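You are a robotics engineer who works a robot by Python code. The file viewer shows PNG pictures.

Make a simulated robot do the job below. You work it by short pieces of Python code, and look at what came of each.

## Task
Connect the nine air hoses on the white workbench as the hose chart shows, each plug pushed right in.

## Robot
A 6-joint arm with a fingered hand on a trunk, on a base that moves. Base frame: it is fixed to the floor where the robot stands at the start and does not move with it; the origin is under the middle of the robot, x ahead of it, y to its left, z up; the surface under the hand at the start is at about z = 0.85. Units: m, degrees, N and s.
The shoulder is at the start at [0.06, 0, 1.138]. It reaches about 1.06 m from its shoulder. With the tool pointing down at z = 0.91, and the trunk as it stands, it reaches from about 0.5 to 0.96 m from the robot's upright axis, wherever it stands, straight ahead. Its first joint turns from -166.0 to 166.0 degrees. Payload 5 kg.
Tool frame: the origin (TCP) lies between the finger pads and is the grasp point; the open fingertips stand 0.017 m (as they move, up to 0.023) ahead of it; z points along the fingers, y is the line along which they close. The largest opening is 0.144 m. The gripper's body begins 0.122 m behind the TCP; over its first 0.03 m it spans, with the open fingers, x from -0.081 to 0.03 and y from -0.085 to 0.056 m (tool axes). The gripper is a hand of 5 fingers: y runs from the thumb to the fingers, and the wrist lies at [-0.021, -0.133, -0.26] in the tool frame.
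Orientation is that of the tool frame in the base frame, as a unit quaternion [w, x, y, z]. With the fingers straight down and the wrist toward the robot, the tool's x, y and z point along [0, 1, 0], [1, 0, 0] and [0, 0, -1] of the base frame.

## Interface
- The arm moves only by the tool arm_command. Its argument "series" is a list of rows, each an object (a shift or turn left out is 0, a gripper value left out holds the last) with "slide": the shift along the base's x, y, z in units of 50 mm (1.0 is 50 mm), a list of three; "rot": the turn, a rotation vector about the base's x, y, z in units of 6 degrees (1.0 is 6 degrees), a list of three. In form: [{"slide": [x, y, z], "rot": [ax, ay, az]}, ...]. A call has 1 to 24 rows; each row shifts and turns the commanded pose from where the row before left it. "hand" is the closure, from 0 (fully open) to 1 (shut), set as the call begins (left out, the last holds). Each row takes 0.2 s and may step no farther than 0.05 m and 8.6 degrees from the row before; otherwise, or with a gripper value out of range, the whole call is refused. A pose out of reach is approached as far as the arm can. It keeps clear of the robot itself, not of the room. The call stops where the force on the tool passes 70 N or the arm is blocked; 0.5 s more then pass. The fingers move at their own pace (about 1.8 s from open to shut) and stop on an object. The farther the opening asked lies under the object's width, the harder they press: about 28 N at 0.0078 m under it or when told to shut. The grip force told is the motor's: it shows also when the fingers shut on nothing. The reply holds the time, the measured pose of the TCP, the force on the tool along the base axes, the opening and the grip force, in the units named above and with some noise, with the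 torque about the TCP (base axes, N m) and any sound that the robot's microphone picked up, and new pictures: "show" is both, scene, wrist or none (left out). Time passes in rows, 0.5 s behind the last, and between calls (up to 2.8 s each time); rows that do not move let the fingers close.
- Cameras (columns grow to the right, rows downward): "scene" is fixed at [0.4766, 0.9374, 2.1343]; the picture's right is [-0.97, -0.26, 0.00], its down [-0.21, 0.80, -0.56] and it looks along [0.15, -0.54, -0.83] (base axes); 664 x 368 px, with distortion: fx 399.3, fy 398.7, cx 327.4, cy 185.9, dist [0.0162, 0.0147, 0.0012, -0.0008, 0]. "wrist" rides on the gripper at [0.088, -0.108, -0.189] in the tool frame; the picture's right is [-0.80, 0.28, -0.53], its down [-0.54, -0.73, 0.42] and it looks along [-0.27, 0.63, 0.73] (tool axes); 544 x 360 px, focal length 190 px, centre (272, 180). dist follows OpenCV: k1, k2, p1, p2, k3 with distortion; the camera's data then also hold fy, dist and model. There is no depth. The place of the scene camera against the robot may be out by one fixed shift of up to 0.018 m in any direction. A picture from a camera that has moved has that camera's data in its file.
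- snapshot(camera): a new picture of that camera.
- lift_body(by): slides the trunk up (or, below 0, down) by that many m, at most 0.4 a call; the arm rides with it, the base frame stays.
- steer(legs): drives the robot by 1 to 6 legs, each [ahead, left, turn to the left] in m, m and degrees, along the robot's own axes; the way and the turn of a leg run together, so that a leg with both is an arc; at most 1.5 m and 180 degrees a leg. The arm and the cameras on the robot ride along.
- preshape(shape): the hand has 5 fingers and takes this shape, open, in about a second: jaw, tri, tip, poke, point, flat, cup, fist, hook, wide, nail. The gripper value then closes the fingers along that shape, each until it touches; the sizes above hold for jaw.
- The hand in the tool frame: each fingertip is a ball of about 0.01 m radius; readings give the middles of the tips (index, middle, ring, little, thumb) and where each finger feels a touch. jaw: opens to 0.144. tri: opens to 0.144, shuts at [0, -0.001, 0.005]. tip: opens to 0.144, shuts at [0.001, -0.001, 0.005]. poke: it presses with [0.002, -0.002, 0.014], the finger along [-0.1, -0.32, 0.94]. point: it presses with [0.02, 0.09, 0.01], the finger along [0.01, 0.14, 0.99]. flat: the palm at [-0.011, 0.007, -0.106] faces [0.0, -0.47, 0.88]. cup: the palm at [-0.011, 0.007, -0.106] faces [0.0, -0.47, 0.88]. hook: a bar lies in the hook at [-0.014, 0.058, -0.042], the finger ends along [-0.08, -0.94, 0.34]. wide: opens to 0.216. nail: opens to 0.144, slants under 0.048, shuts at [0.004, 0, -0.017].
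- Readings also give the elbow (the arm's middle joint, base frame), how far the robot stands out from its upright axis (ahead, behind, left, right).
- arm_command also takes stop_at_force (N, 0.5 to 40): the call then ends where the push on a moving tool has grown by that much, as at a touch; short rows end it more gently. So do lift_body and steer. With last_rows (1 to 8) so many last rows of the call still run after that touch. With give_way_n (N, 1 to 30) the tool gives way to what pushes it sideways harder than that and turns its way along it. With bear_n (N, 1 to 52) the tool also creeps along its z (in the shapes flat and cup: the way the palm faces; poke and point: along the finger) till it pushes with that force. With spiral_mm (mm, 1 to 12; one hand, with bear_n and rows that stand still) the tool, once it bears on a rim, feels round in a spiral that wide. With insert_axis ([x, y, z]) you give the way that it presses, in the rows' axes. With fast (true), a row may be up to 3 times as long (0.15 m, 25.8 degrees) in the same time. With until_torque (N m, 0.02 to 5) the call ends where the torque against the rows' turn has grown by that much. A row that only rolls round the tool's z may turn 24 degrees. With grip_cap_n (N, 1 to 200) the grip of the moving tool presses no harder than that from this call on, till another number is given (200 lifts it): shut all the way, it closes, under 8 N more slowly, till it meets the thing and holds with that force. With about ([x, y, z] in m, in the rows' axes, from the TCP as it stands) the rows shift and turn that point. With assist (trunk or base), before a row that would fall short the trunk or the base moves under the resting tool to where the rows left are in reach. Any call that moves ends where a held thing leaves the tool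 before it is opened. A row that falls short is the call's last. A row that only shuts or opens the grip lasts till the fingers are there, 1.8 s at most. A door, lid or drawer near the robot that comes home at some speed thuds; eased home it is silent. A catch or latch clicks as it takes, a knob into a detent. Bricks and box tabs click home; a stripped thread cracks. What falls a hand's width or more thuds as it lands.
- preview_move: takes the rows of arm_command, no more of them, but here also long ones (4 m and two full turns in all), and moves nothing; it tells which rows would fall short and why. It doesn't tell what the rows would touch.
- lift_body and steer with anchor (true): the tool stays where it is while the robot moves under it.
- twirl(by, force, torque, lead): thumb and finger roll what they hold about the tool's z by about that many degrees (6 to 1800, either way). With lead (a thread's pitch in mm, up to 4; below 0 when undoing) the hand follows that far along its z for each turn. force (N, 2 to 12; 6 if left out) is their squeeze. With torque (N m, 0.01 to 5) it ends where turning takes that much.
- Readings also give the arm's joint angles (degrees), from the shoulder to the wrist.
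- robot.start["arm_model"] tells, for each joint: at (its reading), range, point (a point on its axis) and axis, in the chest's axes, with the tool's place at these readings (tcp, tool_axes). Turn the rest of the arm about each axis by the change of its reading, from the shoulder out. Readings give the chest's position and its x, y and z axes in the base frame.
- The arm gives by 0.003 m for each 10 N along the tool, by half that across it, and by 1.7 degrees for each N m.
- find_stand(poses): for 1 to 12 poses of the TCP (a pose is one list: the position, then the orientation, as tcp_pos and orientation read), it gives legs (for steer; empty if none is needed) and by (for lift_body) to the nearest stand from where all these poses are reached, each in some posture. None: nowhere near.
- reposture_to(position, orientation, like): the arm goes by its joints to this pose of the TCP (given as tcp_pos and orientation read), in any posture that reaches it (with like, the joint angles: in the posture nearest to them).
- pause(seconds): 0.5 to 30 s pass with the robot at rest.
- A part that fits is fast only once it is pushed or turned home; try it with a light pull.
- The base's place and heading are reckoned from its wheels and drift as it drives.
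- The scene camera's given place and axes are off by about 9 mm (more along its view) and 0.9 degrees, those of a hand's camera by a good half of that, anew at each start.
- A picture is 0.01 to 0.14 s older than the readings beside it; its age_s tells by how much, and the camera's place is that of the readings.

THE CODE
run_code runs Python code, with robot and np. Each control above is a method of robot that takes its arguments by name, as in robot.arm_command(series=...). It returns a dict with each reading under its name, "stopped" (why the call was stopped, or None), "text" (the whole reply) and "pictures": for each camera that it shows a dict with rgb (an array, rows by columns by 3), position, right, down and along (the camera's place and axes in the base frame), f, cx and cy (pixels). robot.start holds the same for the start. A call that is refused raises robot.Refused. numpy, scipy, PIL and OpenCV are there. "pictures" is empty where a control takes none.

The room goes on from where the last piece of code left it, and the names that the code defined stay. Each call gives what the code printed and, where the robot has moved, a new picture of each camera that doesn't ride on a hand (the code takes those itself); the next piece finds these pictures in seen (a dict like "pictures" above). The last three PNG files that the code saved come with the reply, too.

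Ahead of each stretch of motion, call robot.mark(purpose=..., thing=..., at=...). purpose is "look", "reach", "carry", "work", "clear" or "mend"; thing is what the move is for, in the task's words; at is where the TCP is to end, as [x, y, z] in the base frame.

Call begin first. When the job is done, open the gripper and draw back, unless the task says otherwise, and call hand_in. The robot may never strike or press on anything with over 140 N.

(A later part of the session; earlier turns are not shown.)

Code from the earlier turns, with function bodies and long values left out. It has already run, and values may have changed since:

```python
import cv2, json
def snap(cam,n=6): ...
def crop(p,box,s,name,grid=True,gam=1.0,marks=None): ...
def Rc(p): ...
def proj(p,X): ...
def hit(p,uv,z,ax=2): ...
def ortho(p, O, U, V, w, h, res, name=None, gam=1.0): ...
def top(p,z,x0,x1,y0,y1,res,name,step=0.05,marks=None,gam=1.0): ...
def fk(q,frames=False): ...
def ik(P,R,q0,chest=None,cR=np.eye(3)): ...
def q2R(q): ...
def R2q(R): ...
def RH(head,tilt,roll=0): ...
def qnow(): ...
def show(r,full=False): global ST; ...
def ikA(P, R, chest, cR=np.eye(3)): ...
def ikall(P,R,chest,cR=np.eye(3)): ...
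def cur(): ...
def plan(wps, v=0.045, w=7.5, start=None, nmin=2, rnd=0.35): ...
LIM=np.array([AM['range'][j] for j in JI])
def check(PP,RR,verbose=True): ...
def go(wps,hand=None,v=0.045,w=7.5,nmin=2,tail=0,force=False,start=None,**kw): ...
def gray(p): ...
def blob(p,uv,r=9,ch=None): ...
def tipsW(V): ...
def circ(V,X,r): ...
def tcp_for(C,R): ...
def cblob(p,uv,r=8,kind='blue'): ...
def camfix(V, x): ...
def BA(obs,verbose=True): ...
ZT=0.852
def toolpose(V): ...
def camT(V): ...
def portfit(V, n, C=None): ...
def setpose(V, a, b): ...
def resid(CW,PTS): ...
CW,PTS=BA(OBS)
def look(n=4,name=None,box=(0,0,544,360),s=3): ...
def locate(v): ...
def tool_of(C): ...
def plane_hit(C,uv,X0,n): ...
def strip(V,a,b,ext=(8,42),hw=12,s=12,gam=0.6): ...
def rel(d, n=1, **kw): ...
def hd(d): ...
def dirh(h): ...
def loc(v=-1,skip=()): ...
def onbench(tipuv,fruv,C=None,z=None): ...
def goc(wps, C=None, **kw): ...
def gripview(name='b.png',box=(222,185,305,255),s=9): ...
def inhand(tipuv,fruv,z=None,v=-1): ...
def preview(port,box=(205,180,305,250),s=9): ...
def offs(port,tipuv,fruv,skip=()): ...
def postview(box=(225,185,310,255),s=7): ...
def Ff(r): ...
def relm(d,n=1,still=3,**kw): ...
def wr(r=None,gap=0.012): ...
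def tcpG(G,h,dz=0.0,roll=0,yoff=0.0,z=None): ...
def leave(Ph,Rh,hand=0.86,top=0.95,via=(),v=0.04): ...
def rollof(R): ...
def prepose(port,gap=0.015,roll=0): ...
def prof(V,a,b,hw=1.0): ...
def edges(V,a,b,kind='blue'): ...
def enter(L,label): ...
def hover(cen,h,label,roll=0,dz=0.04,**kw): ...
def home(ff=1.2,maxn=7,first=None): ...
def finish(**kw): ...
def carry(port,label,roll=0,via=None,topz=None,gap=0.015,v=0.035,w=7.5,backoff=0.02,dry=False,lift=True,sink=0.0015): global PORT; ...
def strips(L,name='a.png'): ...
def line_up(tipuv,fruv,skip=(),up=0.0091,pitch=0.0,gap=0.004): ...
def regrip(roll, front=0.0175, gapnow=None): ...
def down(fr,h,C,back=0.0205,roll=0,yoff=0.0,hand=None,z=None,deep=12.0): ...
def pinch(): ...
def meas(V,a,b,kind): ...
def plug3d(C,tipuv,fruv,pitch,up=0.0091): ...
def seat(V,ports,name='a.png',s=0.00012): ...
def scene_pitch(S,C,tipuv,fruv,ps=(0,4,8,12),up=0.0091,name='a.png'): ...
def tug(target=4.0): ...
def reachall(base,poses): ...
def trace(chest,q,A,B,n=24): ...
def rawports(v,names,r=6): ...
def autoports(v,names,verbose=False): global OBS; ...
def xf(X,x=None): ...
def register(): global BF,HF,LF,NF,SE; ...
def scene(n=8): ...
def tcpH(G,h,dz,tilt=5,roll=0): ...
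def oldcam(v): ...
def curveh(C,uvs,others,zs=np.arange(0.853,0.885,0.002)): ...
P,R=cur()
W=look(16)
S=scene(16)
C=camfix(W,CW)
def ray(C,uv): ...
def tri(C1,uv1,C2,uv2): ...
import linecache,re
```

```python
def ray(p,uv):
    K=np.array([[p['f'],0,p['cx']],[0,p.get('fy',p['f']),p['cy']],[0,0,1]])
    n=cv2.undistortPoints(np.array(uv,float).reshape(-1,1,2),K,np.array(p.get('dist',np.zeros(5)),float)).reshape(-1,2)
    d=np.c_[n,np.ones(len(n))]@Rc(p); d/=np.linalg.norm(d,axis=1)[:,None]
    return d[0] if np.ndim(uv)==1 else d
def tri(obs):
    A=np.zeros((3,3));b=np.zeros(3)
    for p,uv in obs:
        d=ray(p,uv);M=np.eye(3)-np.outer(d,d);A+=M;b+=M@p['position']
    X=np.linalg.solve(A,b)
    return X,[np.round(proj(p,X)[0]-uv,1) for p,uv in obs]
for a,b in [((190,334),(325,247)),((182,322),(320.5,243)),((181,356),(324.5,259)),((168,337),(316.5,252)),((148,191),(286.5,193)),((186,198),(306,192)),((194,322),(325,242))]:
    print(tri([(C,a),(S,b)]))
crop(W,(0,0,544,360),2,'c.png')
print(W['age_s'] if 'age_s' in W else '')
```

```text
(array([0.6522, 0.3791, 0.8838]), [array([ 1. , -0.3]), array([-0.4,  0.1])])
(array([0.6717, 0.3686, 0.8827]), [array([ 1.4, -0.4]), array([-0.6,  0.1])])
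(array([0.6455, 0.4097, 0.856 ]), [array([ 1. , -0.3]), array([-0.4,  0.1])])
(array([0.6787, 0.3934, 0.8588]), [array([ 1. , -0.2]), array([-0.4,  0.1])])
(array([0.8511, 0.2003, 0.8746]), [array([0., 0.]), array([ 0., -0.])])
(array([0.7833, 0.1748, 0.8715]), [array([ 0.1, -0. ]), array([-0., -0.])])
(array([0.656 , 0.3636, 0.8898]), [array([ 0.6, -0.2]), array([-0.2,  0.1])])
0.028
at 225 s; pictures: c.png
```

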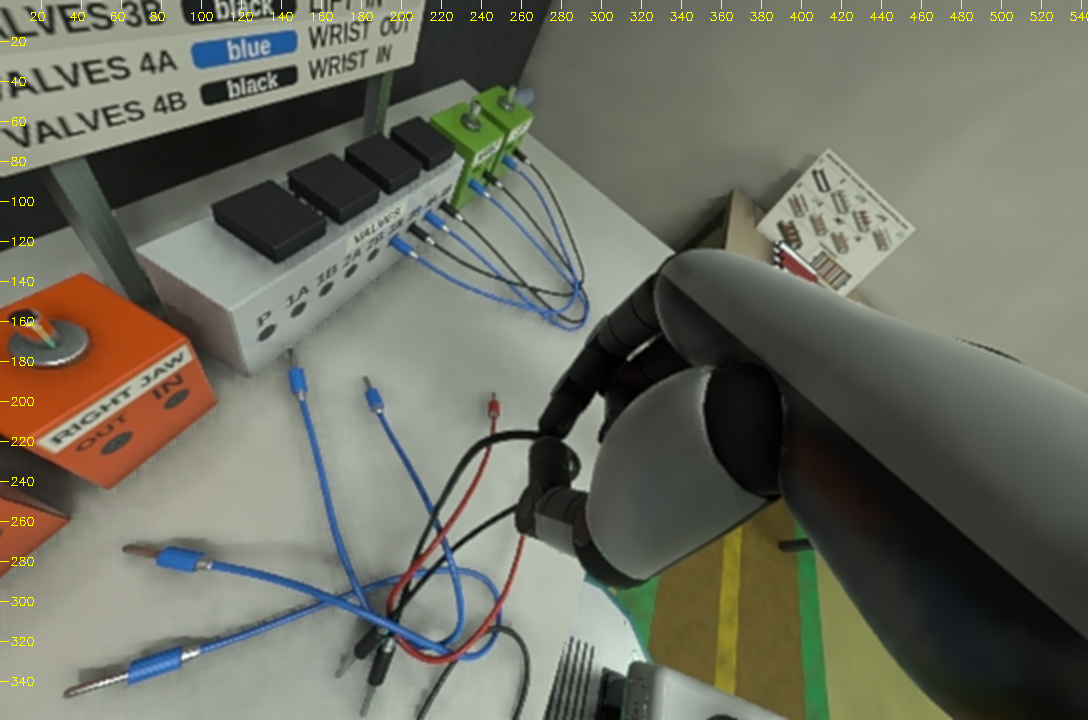

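```python
P,R=cur()
cen=np.array([0.66,0.35])
def arcp(a,r,z): 
    t=np.radians(-90+a);return np.array([cen[0]+r*np.cos(t),cen[1]+r*np.sin(t),z]),RH(a,5,0)
wps=[arcp(-25,0.125,1.092),arcp(-50,0.145,1.082),arcp(-75,0.15,1.08),arcp(-100,0.15,1.08)]
rows,PP,RR=plan(wps,0.03,7.5);check(PP,RR)
print(robot.preview_move(series=rows)['text'])
```

```text
ik ok False rows 15 end [  -0.    2.   92.  272. -180.  463.] maxstep 369.3
would fall short: row 11, 12, 13, 14, 15 (row 11: joint 5 at its end (1 is at the shoulder); short by 0.015 m and 6.0 degrees; the last pose is in reach with the trunk moved by 0.05 m; with assist the robot looks for a place from which the rows are in reach)
fingertips at the last pose, as now bent (base frame): [[0.503, 0.374, 1.095], [0.517, 0.395, 1.161], [0.524, 0.419, 1.169], [0.529, 0.435, 1.174], [0.524, 0.372, 1.097]]
at 225 s; pictures: scene
```

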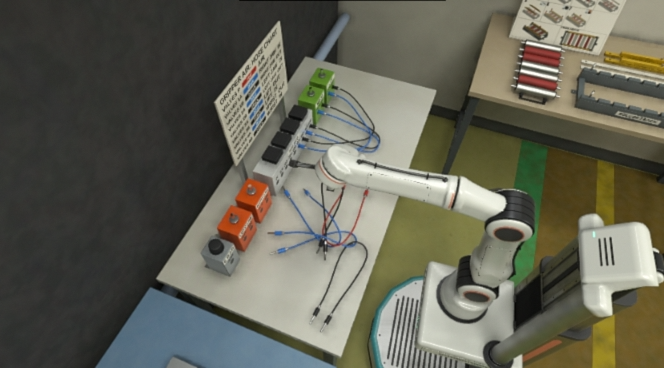

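```python
print(LIM.T)
def arcq(a,r,z,yaw,roll):
    t=np.radians(-90+a);return np.array([cen[0]+r*np.cos(t),cen[1]+r*np.sin(t),z]),RH(yaw,5,roll)
for ky,ro in [(1,15),(0.7,0),(0.7,15),(0.5,0),(0.5,10),(0.8,20)]:
    wps=[arcq(a,r,z,a*ky,ro*a/-100) for a,r,z in[(-25,0.125,1.092),(-50,0.145,1.082),(-75,0.15,1.08),(-100,0.15,1.08)]]
    rows,PP,RR=plan(wps,0.03,7.5);print(ky,ro,end=' ');check(PP,RR)
    print(robot.preview_move(series=rows)['text'][:150])
```

```text
[[-164.  -84.    2. -164. -164. -172.]
 [ 164.  118.  147.  164.  164.  172.]]
1 15 ik ok True rows 15 end [ -2.  -7.  98. -57. 145. 136.] maxstep 9.9
every row is in reach
fingertips at the last pose, as now bent (base frame): [[0.499, 0.374, 1.092], [0.496, 0.399, 1.159], [0.501, 0.423, 1.167], [0.
0.7 0 ik ok False rows 11 end [  -9.   -0.   94. -103.  180.   77.] maxstep 15.8
would fall short: row 10, 11 (row 10: joint 5 at its end (1 is at the shoulder); short by 0.012 m and 3.0 degrees; the last pose is in reach with the 
0.7 15 ik ok True rows 11 end [ -6. -10. 101. -64. 141. 112.] maxstep 8.3
every row is in reach
fingertips at the last pose, as now bent (base frame): [[0.501, 0.368, 1.092], [0.487, 0.388, 1.159], [0.479, 0.412, 1.167], [0.
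0.5 0 ik ok True rows 10 end [-14.  -4.  99. -90. 158.  82.] maxstep 8.7
every row is in reach
fingertips at the last pose, as now bent (base frame): [[0.507, 0.368, 1.095], [0.501, 0.393, 1.161], [0.487, 0.413, 1.169], [0.
0.5 10 ik ok True rows 10 end [-11. -11. 102. -72. 141.  95.] maxstep 6.4
every row is in reach
fingertips at the last pose, as now bent (base frame): [[0.506, 0.366, 1.093], [0.49, 0.383, 1.16], [0.475, 0.403, 1.168], [0.46
0.8 20 ik ok True rows 12 end [ -5. -13. 103. -56. 136. 126.] maxstep 10.2
every row is in reach
fingertips at the last pose, as now bent (base frame): [[0.499, 0.37, 1.091], [0.483, 0.391, 1.157], [0.478, 0.415, 1.165], [0.4
at 225 s; pictures: scene
```

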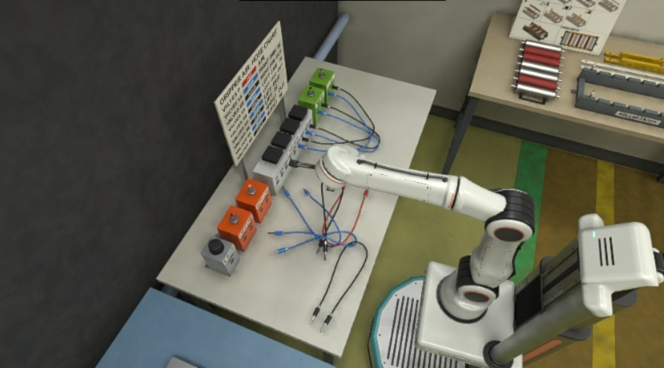

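```python
wps=[arcq(a,r,z,a*0.9,12*a/-100) for a,r,z in[(-25,0.125,1.092),(-50,0.145,1.082),(-80,0.15,1.08)]]
robot.mark(purpose='carry',thing='black hose for 2B, turned out from under the blue hose',at=[float(x) for x in wps[-1][0]])
go(wps,v=0.03)
W=look(8);crop(W,(0,0,544,360),2,'b.png',gam=0.7)
S=scene(8);crop(S,(250,150,400,330),6,'a.png')
```

```text
ik ok True rows 11 end [  0.  -6.  98. -73. 148. 101.] maxstep 5.6
t 228.0 tcp [0.5103, 0.3246, 1.0802] F [1.5, 0.0, -1.0] T [0.0, 0.0, -0.02] w 0.0 gf 11.9 stop None {}
view 88
at 230 s; pictures: scene, b.png, a.png
```

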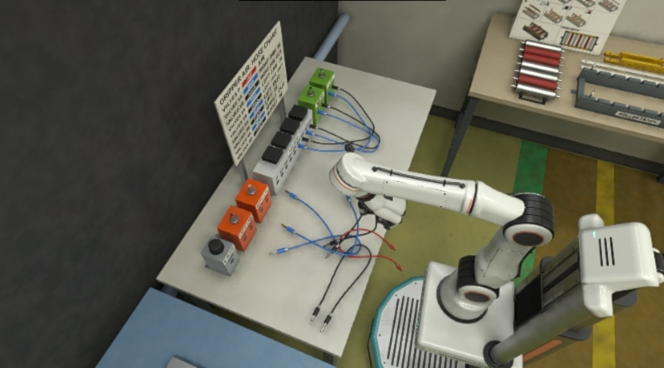

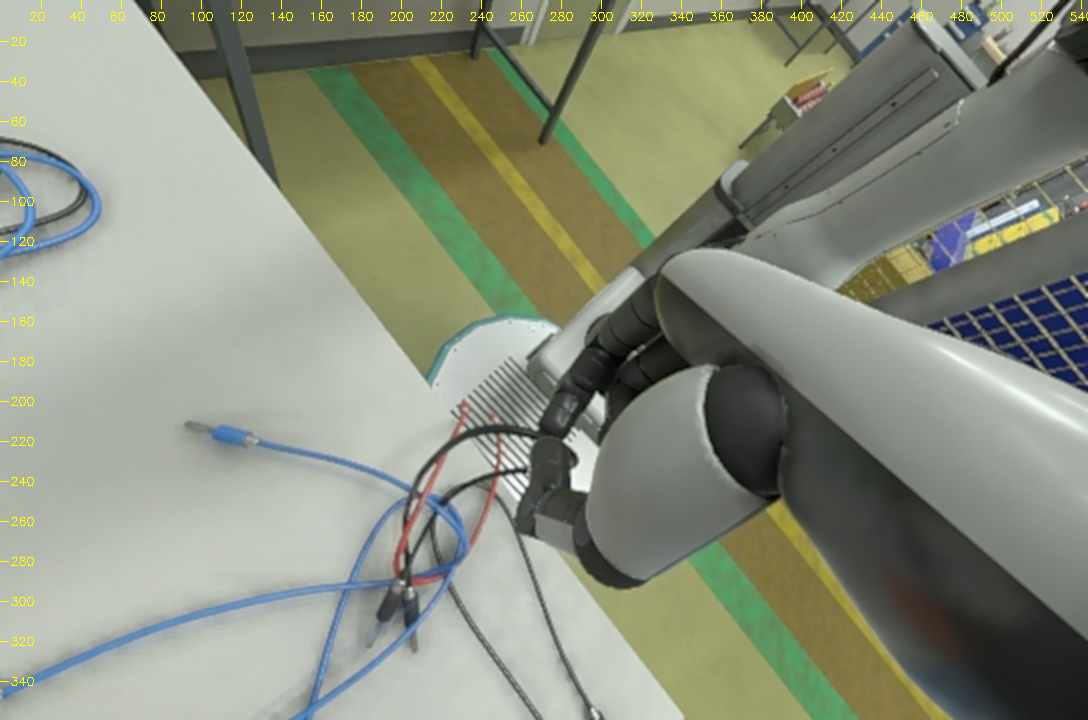

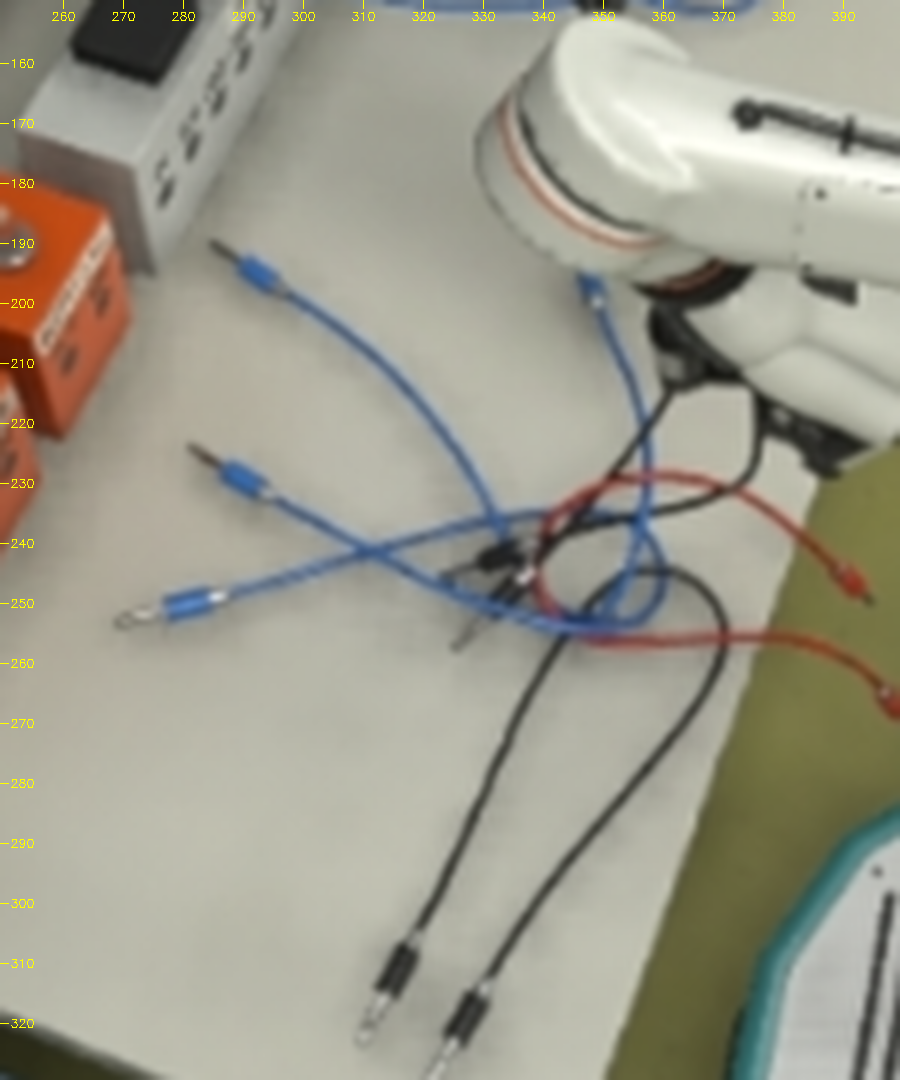

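```python
W=look(16);crop(W,(160,190,280,340),8,'b.png',gam=0.7)
S=scene(16);crop(S,(310,205,410,280),12,'a.png',gam=0.8)
C=camfix(W,CW)
for n,a,b in [('R1',(231.5,202),(391.5,246.5)),('R2',(247,208),(399,267.5)),('p1',(194,302),(333,242)),('p2',(204.5,303),(334,249)),('t1',(185,321),(323,246)),('t2',(207,325),(325,257)),('H6r',(115,217),(348,197))]:
    print(n,tri([(C,a),(S,b)]))
```

```text
view 89
R1 (array([0.4312, 0.267 , 0.7886]), [array([-0.1,  0.2]), array([ 0.2, -0.1])])
R2 (array([0.3871, 0.3112, 0.7245]), [array([-0. ,  0.1]), array([ 0.1, -0.1])])
p1 (array([0.6312, 0.3529, 0.8837]), [array([ 0.6, -0.7]), array([-0.4, -0.1])])
p2 (array([0.6226, 0.3709, 0.87  ]), [array([ 0.5, -0.7]), array([-0.3, -0.1])])
t1 (array([0.6618, 0.3669, 0.863 ]), [array([ 0.1, -0.1]), array([-0., -0.])])
t2 (array([0.6445, 0.4028, 0.8594]), [array([ 0.1, -0.1]), array([-0.1, -0. ])])
H6r (array([0.6285, 0.1477, 0.861 ]), [array([ 0.4, -0.3]), array([-0.2, -0.1])])
at 230 s; pictures: b.png, a.png
```

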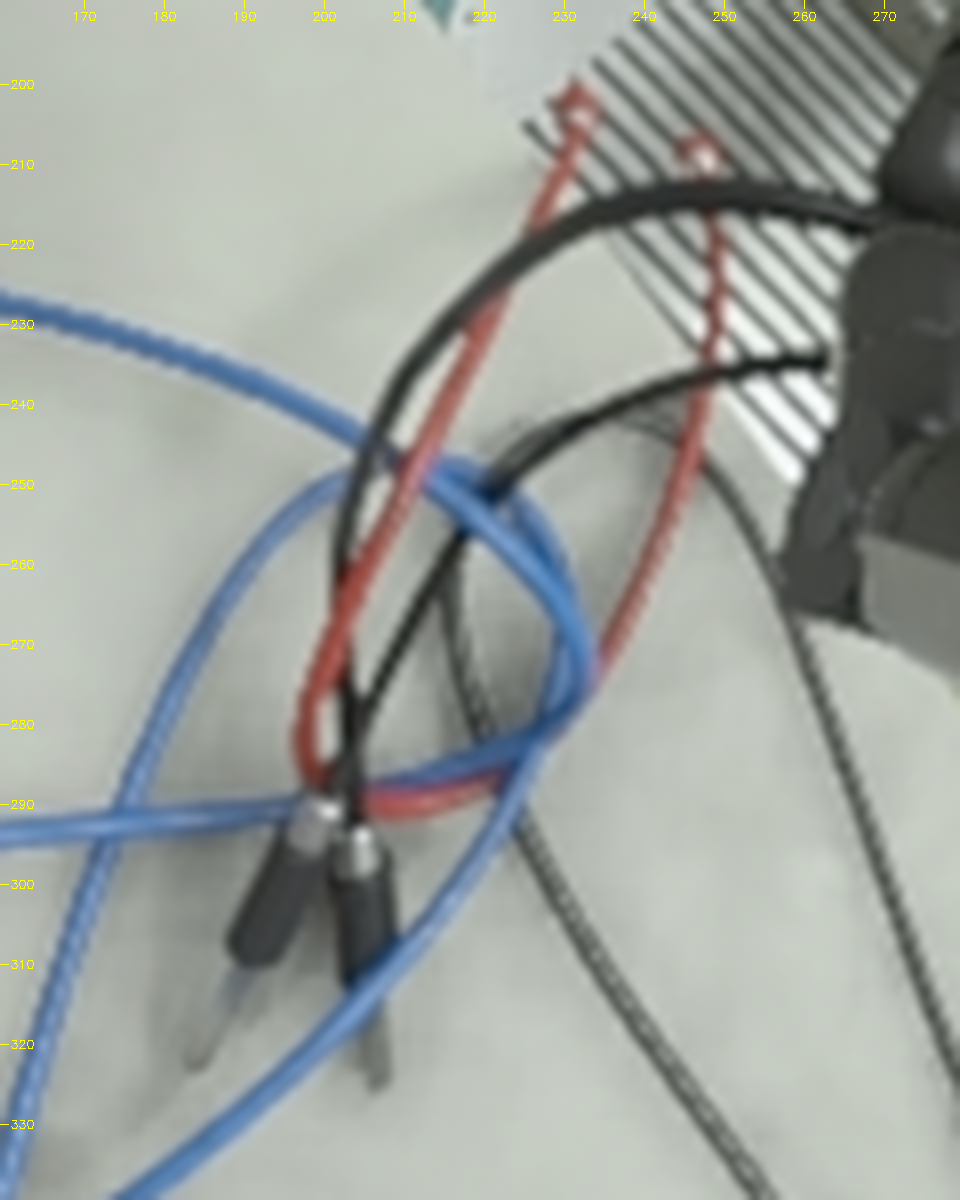

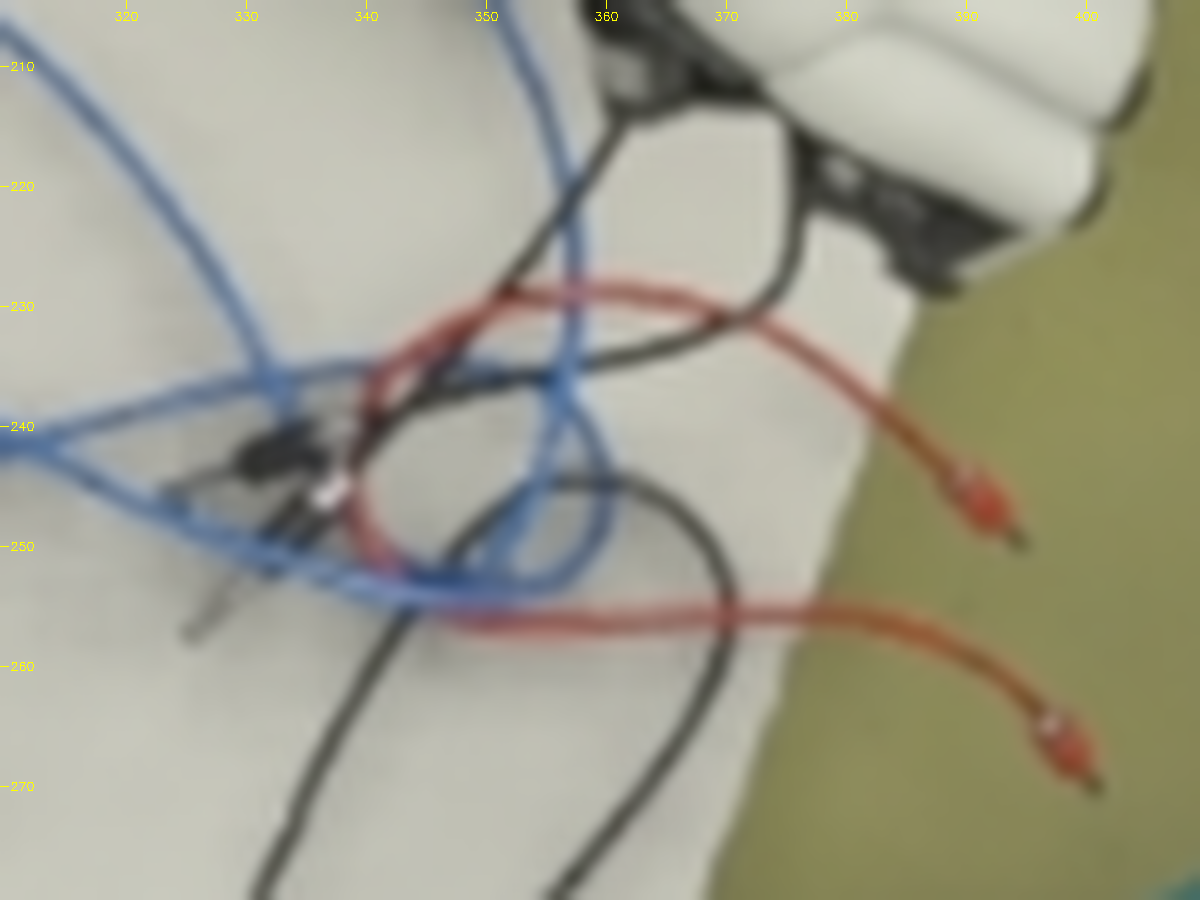

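```python
P,R=cur()
robot.mark(purpose='carry',thing='black hose for 2B, up out of the pile',at=[0.63,0.37,1.17])
go([(np.array([0.555,0.335,1.13]),RH(-68,5,8)),(np.array([0.63,0.36,1.17]),RH(-60,5,6))],v=0.025)
W=look(8);crop(W,(130,170,300,340),7,'b.png',gam=0.7)
S=scene(8);crop(S,(250,170,420,330),6,'a.png')
```

```text
ik ok False rows 8 end [  -6.   10.   69. -110.  180.   60.] maxstep 13.1
Traceback (most recent call last):
  File "code127", line 3, in <module>
    go([(np.array([0.555,0.335,1.13]),RH(-68,5,8)),(np.array([0.63,0.36,1.17]),RH(-60,5,6))],v=0.025)
    ~~^^^^^^^^^^^^^^^^^^^^^^^^^^^^^^^^^^^^^^^^^^^^^^^^^^^^^^^^^^^^^^^^^^^^^^^^^^^^^^^^^^^^^^^^^^^^^^^
  File "code9", line 37, in go
    if not check(PP,RR) and not force: raise Exception('ik')
                                       ^^^^^^^^^^^^^^^^^^^^^
Exception: ik
at 230 s; pictures: none, as the robot has not moved
```

```python
for y1,r1,y2,r2 in [(-60,12,-45,14),(-55,10,-30,10),(-68,14,-60,20),(-55,10,-30,15)]:
    wps=[(np.array([0.555,0.335,1.13]),RH(y1,5,r1)),(np.array([0.63,0.36,1.17]),RH(y2,5,r2))]
    rows,PP,RR=plan(wps,0.025,7.5);print(y2,r2,end=' ');check(PP,RR)
```

```text
-45 14 ik ok True rows 8 end [ -5.   8.  69. -91. 161.  64.] maxstep 6.7
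-30 10 ik ok True rows 8 end [ -8.   6.  72. -88. 151.  59.] maxstep 8.5
-60 20 ik ok True rows 8 end [ -3.   7.  70. -82. 159.  81.] maxstep 4.8
-30 15 ik ok True rows 8 end [ -5.   4.  74. -79. 144.  64.] maxstep 8.5
at 230 s; pictures: none, as the robot has not moved
```

```python
go([(np.array([0.555,0.335,1.13]),RH(-55,5,10)),(np.array([0.63,0.36,1.17]),RH(-30,5,10))],v=0.025)
W=look(8);crop(W,(130,170,300,340),7,'b.png',gam=0.7)
S=scene(8);crop(S,(250,170,420,330),6,'a.png')
```

```text
ik ok True rows 8 end [ -8.   6.  72. -88. 151.  59.] maxstep 8.5
t 232.0 tcp [0.6307, 0.3595, 1.1714] F [0.2, 0.8, -1.4] T [-0.03, -0.03, -0.04] w 0.0 gf 12.0 stop None {}
view 90
at 237 s; pictures: scene, b.png, a.png
```

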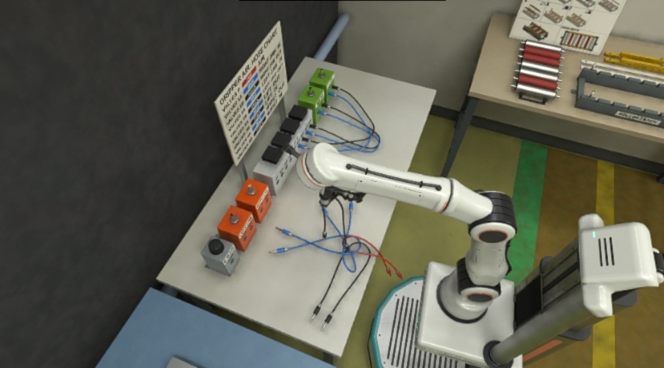

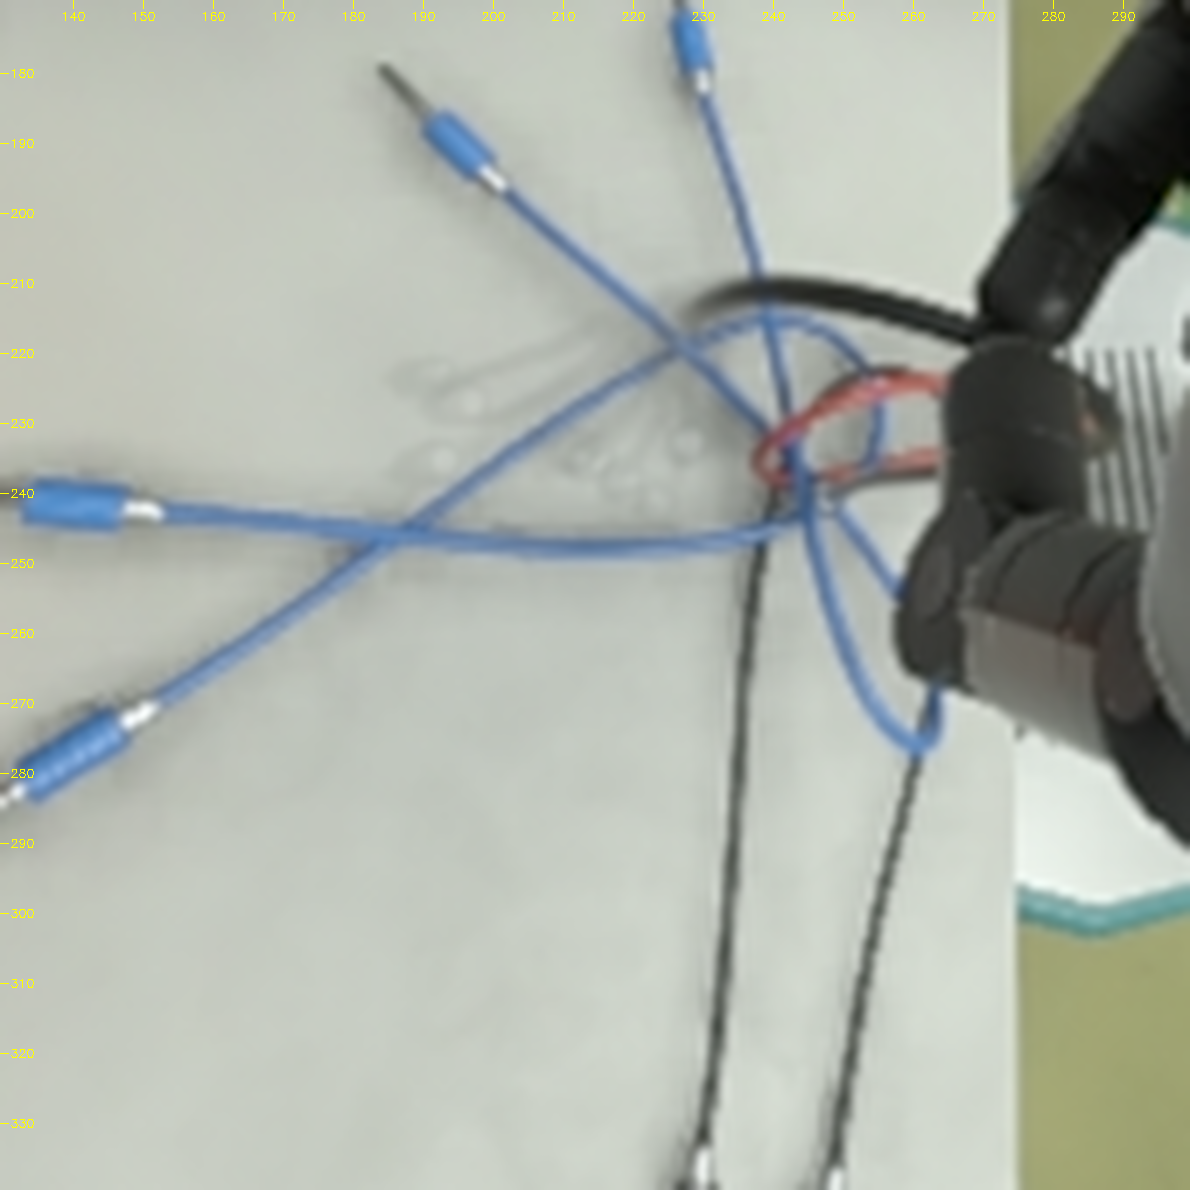

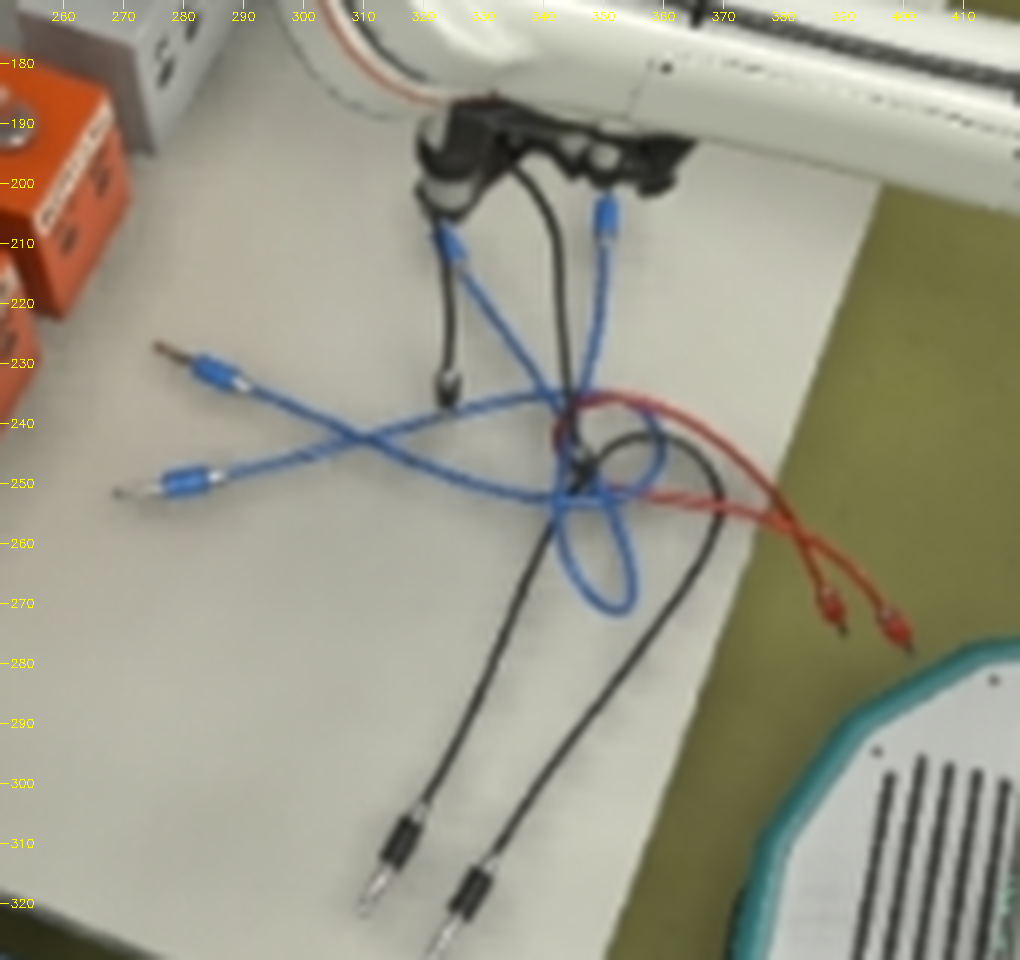

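```python
W=look(12);crop(W,(180,170,300,300),9,'b.png',gam=0.7)
S=scene(16);crop(S,(310,215,410,290),12,'a.png',gam=0.8)
top(S,0.86,0.36,1.0,-0.05,0.70,0.0006,'c.png')
```

```text
view 91
at 237 s; pictures: b.png, a.png, c.png
```

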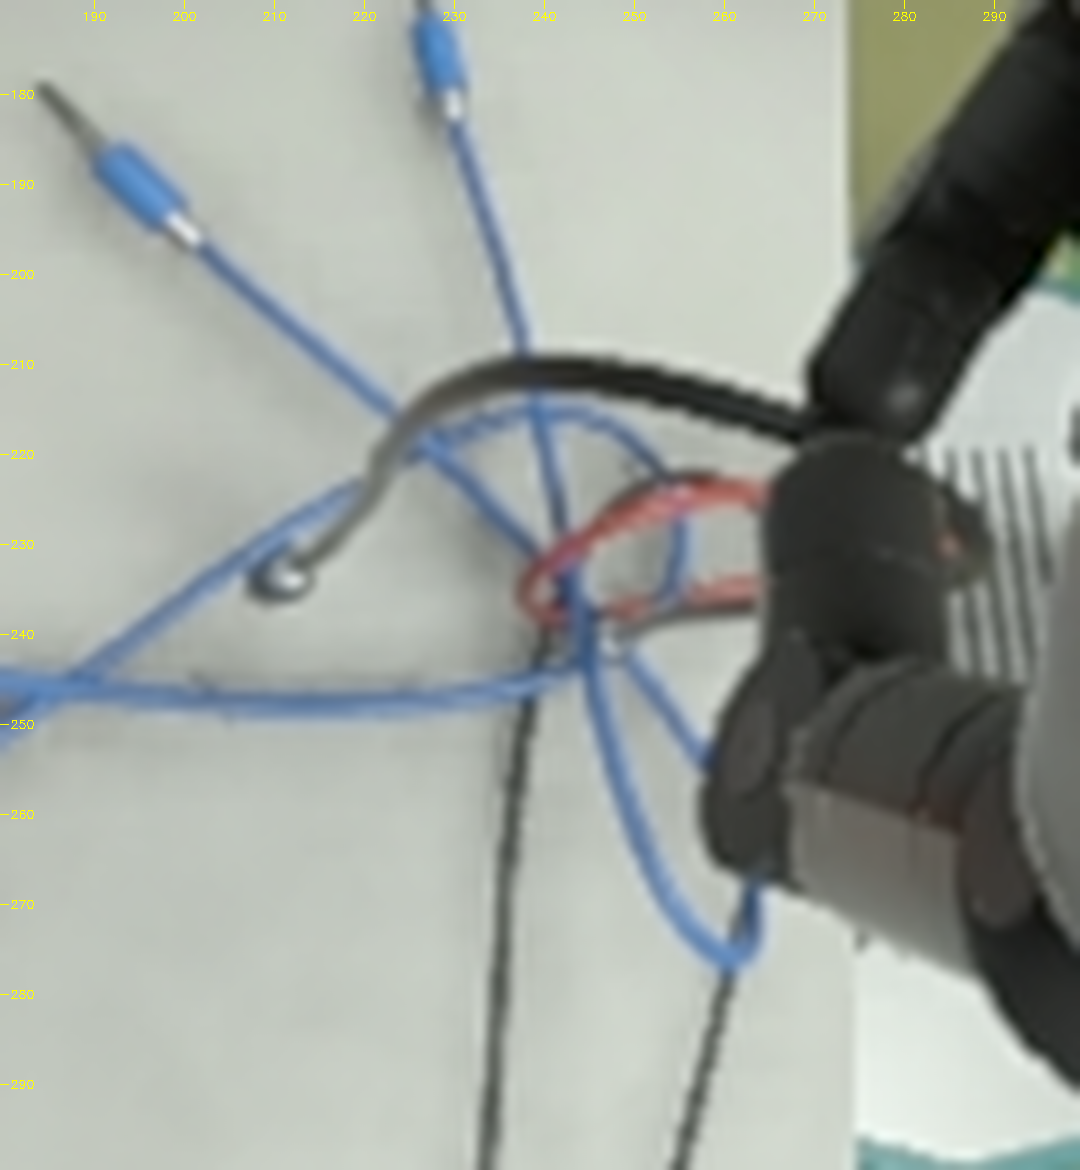

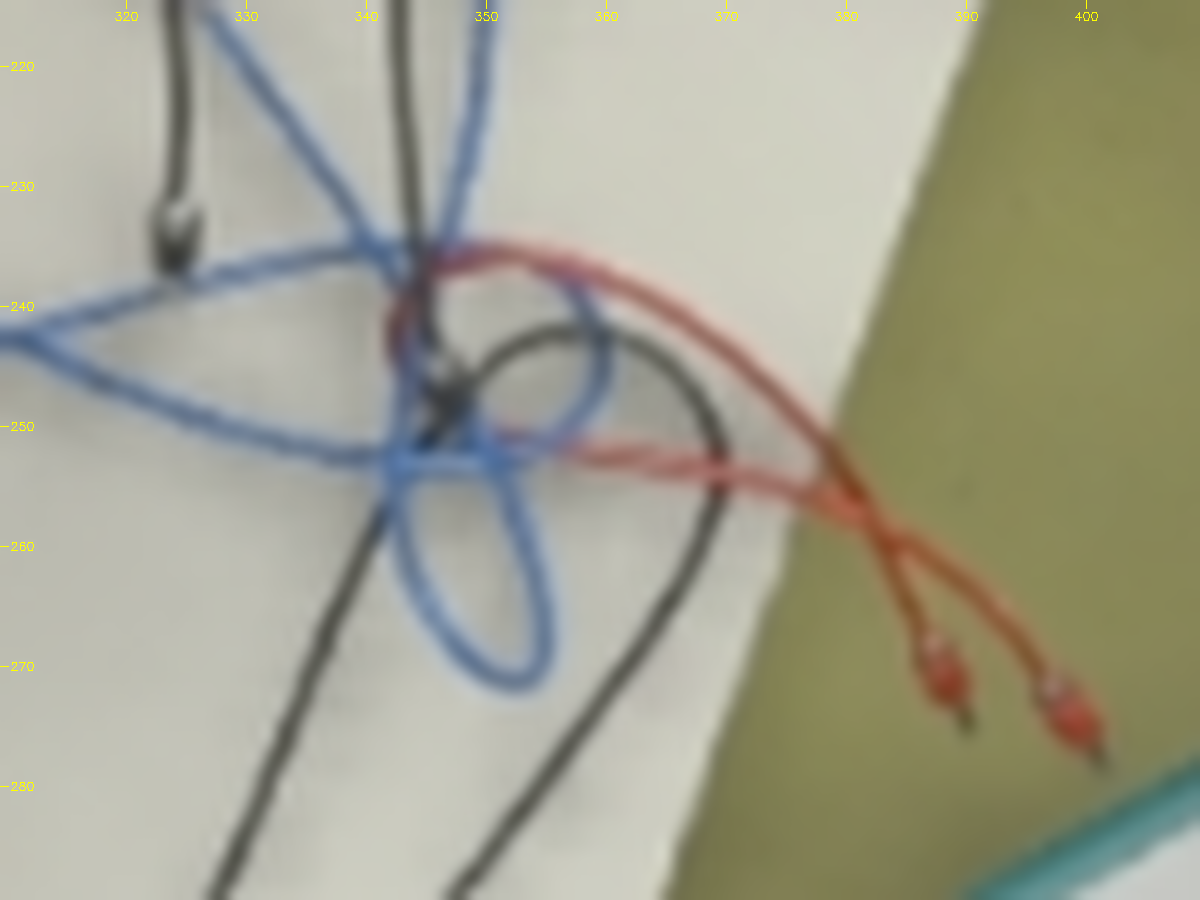

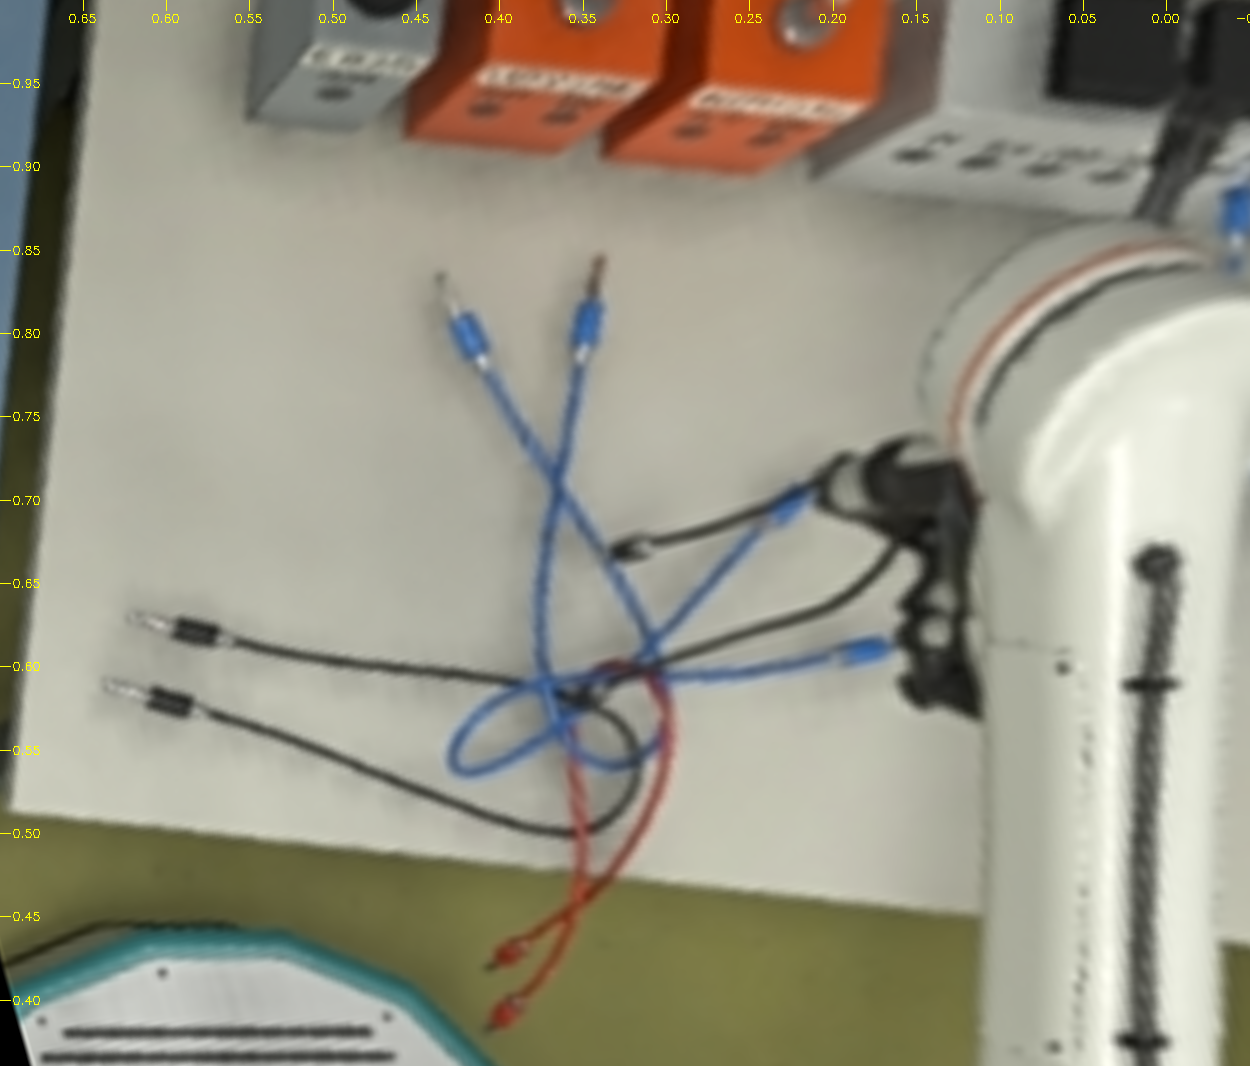

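```python
T=np.array([0.79,0.095,0.853]);dl=np.array([np.cos(np.radians(12)),np.sin(np.radians(12)),0])
def layp(a,sl,yaw,roll,r=0.315):
    ap=T+sl*dl-r*np.sin(np.radians(a))*dl+np.array([0,0,r*np.cos(np.radians(a))]);ap[2]=max(ap[2],ZT+0.012)
    R=RH(yaw,5,roll);return ap-R@np.array([0.0035,-0.002,-0.0165]),R
for ro in (25,32):
    wps=[(np.array([0.645,0.335,1.205]),RH(-35,5,16)),(np.array([0.74,0.16,1.20]),RH(-62,5,ro)),layp(0,0,-75,ro,0.335),layp(15,0,-78,ro),layp(35,0,-78,ro*0.8),layp(55,0.005,-78,ro*0.5),layp(75,0.02,-78,ro*0.2),layp(88,0.03,-78,0)]
    rows,PP,RR=plan(wps,0.04,7.5);check(PP,RR)
    q=qnow();Q=[]
    for P_,R_ in zip(PP[1:],RR[1:]): q,e=ik(P_,R_,q);Q.append(q)
    print(np.round(Q).astype(int)[::2])
    print(robot.preview_move(series=rows[:24])['text'][:200])
print(wps[-1][0],wps[2][0]+wps[2][1]@np.array([-0.021,-0.133,-0.26]))
```

```text
ik ok False rows 22 end [    32.     22.     99. -15180.  15222. -15005.] maxstep 9720.3
[[    -6      7     68    -91    155     55]
 [     3     12     57    -91    161     51]
 [    12     23     42   -107    180     34]
 [    19     33     28  -6944   7020  -6801]
 [    22     46     12 -15224  15300 -15072]
 [    26     39     26 -15222  15300 -15071]
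 [    29     23     56 -15189  15261 -15037]
 [    32     15     74 -15183  15249 -15030]
 [    34     12     87 -15181  15238 -15023]
 [    34     14     96 -15180  15229 -15014]
 [    32     21     99 -15180  15223 -15006]]
would fall short: row 6, 7, 8, 9 (row 6: joint 5 at its end (1 is at the shoulder); short by 0.033 m and 4.0 degrees; another posture of the arm reaches the last pose; with assist the robot looks for 
ik ok False rows 23 end [    32.     22.     99. -13020.  13062. -12845.] maxstep 14410.5
[[    -6      7     68    -91    154     55]
 [     3     11     59    -87    157     54]
 [    13     18     49    -80    155     59]
 [    21     32     28    -94    176     43]
 [    23     45     12 -14508  14590 -14363]
 [    26     43     19 -14497  14580 -14350]
 [    30     22     56 -13017  13093 -12870]
 [    33     14     72 -13015  13084 -12868]
 [    35     10     85 -13016  13077 -12864]
 [    35     11     94 -13017  13070 -12857]
 [    33     17     99 -13019  13064 -12849]
 [    32     22     99 -13020  13062 -12845]]
would fall short: row 8, 9 (row 8: joint 5 at its end (1 is at the shoulder); short by 0.034 m and 4.0 degrees; another posture of the arm reaches the last pose; with assist the robot looks for a plac
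[0.509  0.0374 0.8473] [0.7624 0.1349 1.4613]
at 237 s; pictures: scene
```

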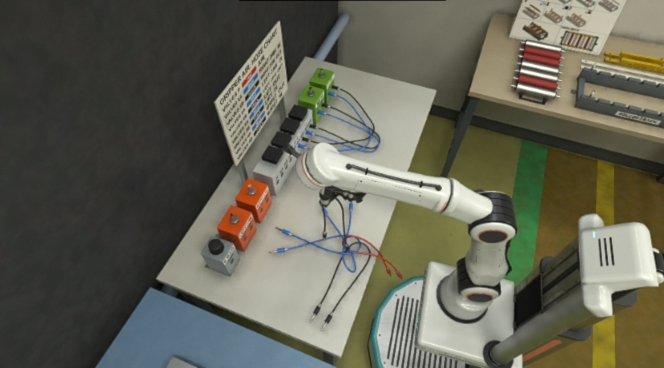

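```python
T=np.array([0.71,0.075,0.853])
for y0,ro in ((-45,20),(-40,15),(-55,25)):
    wps=[(np.array([0.645,0.335,1.20]),RH(-30,5,14)),(np.array([0.69,0.16,1.195]),RH(y0+5,5,ro)),layp(0,0,y0,ro,0.335),layp(15,0,y0-12,ro),layp(35,0.005,-72,ro*0.9),layp(55,0.03,-78,ro*0.6),layp(75,0.08,-78,ro*0.2),layp(88,0.12,-78,0)]
    rows,PP,RR=plan(wps,0.04,7.5);ok=check(PP,RR)
    q=qnow();Q=[]
    for P_,R_ in zip(PP[1:],RR[1:]): q,e=ik(P_,R_,q);Q.append(q)
    if ok: print(np.round(Q).astype(int)[::2])
    print(robot.preview_move(series=rows[:24])['text'][:200])
print([w[0] for w in wps])
```

```text
ik ok False rows 21 end [ 32.  23.  98. -60. 103. 115.] maxstep 23.6
every row is in reach
fingertips at the last pose, as now bent (base frame): [[0.51, 0.031, 0.86], [0.516, 0.055, 0.926], [0.514, 0.08, 0.934], [0.512, 0.097, 0.94], [0.53, 0.037, 0.862]]
ik ok True rows 21 end [ 32.  23.  98. -60. 103. 115.] maxstep 20.4
[[ -6   7  68 -90 153  55]
 [  2  11  61 -88 152  49]
 [ 11  17  53 -85 149  44]
 [ 19  28  38 -89 154  34]
 [ 24  36  28 -94 158  30]
 [ 29  18  60 -73 135  61]
 [ 34  11  74 -70 131  76]
 [ 37   7  88 -65 122  89]
 [ 36  11  96 -62 113 100]
 [ 34  18 100 -61 105 110]
 [ 32  23  98 -60 103 115]]
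every row is in reach
fingertips at the last pose, as now bent (base frame): [[0.51, 0.031, 0.86], [0.516, 0.055, 0.926], [0.514, 0.08, 0.934], [0.512, 0.097, 0.94], [0.53, 0.037, 0.862]]
ik ok False rows 21 end [   32.    23.    98.  1380. -1337.  1555.] maxstep 1456.1
every row is in reach
fingertips at the last pose, as now bent (base frame): [[0.51, 0.031, 0.86], [0.516, 0.055, 0.927], [0.514, 0.08, 0.934], [0.513, 0.097, 0.94], [0.53, 0.037, 0.862]]
[array([0.645, 0.335, 1.2  ]), array([0.69 , 0.16 , 1.195]), array([0.7131, 0.0797, 1.172 ]), array([0.6343, 0.062 , 1.1412]), array([0.5419, 0.0418, 1.0948]), array([0.4889, 0.0301, 1.017 ]), array([0.4897, 0.0303, 0.9177]), array([0.5171, 0.0361, 0.8473])]
at 237 s; pictures: scene
```

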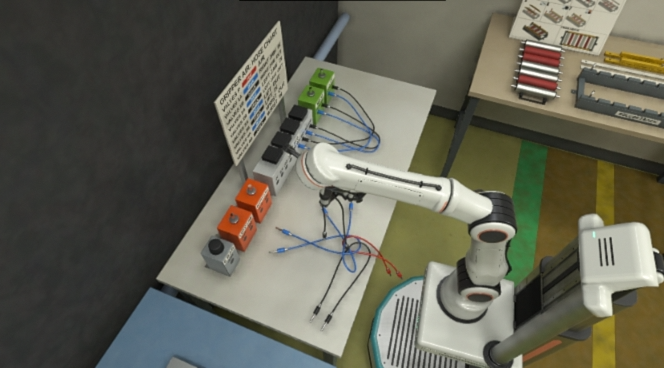

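```python
T=np.array([0.695,0.075,0.853]);y0,ro=-40,16
wps=[(np.array([0.645,0.335,1.20]),RH(-30,5,14)),(np.array([0.68,0.16,1.195]),RH(y0+3,5,ro)),layp(0,0,y0-3,ro,0.335),layp(15,0,y0-16,ro),layp(35,0.01,-72,ro*0.9),layp(52,0.035,-78,ro*0.6)]
robot.mark(purpose='carry',thing='black hose for 2B, laid in the free lane',at=[0.517,0.036,0.848])
go(wps,v=0.035)
W=look(6);crop(W,(0,0,544,360),2,'b.png',gam=0.7)
S=scene(8);top(S,0.86,0.36,1.0,-0.15,0.60,0.0006,'a.png')
```

```text
ik ok True rows 18 end [ 38.   7.  91. -64. 120.  92.] maxstep 14.2
t 241.3 tcp [0.4838, 0.0323, 1.0273] F [-0.4, -0.5, 0.4] T [0.0, 0.01, 0.02] w 0.0 gf 11.8 stop None {}
view 92
at 241 s; pictures: scene, b.png, a.png
```

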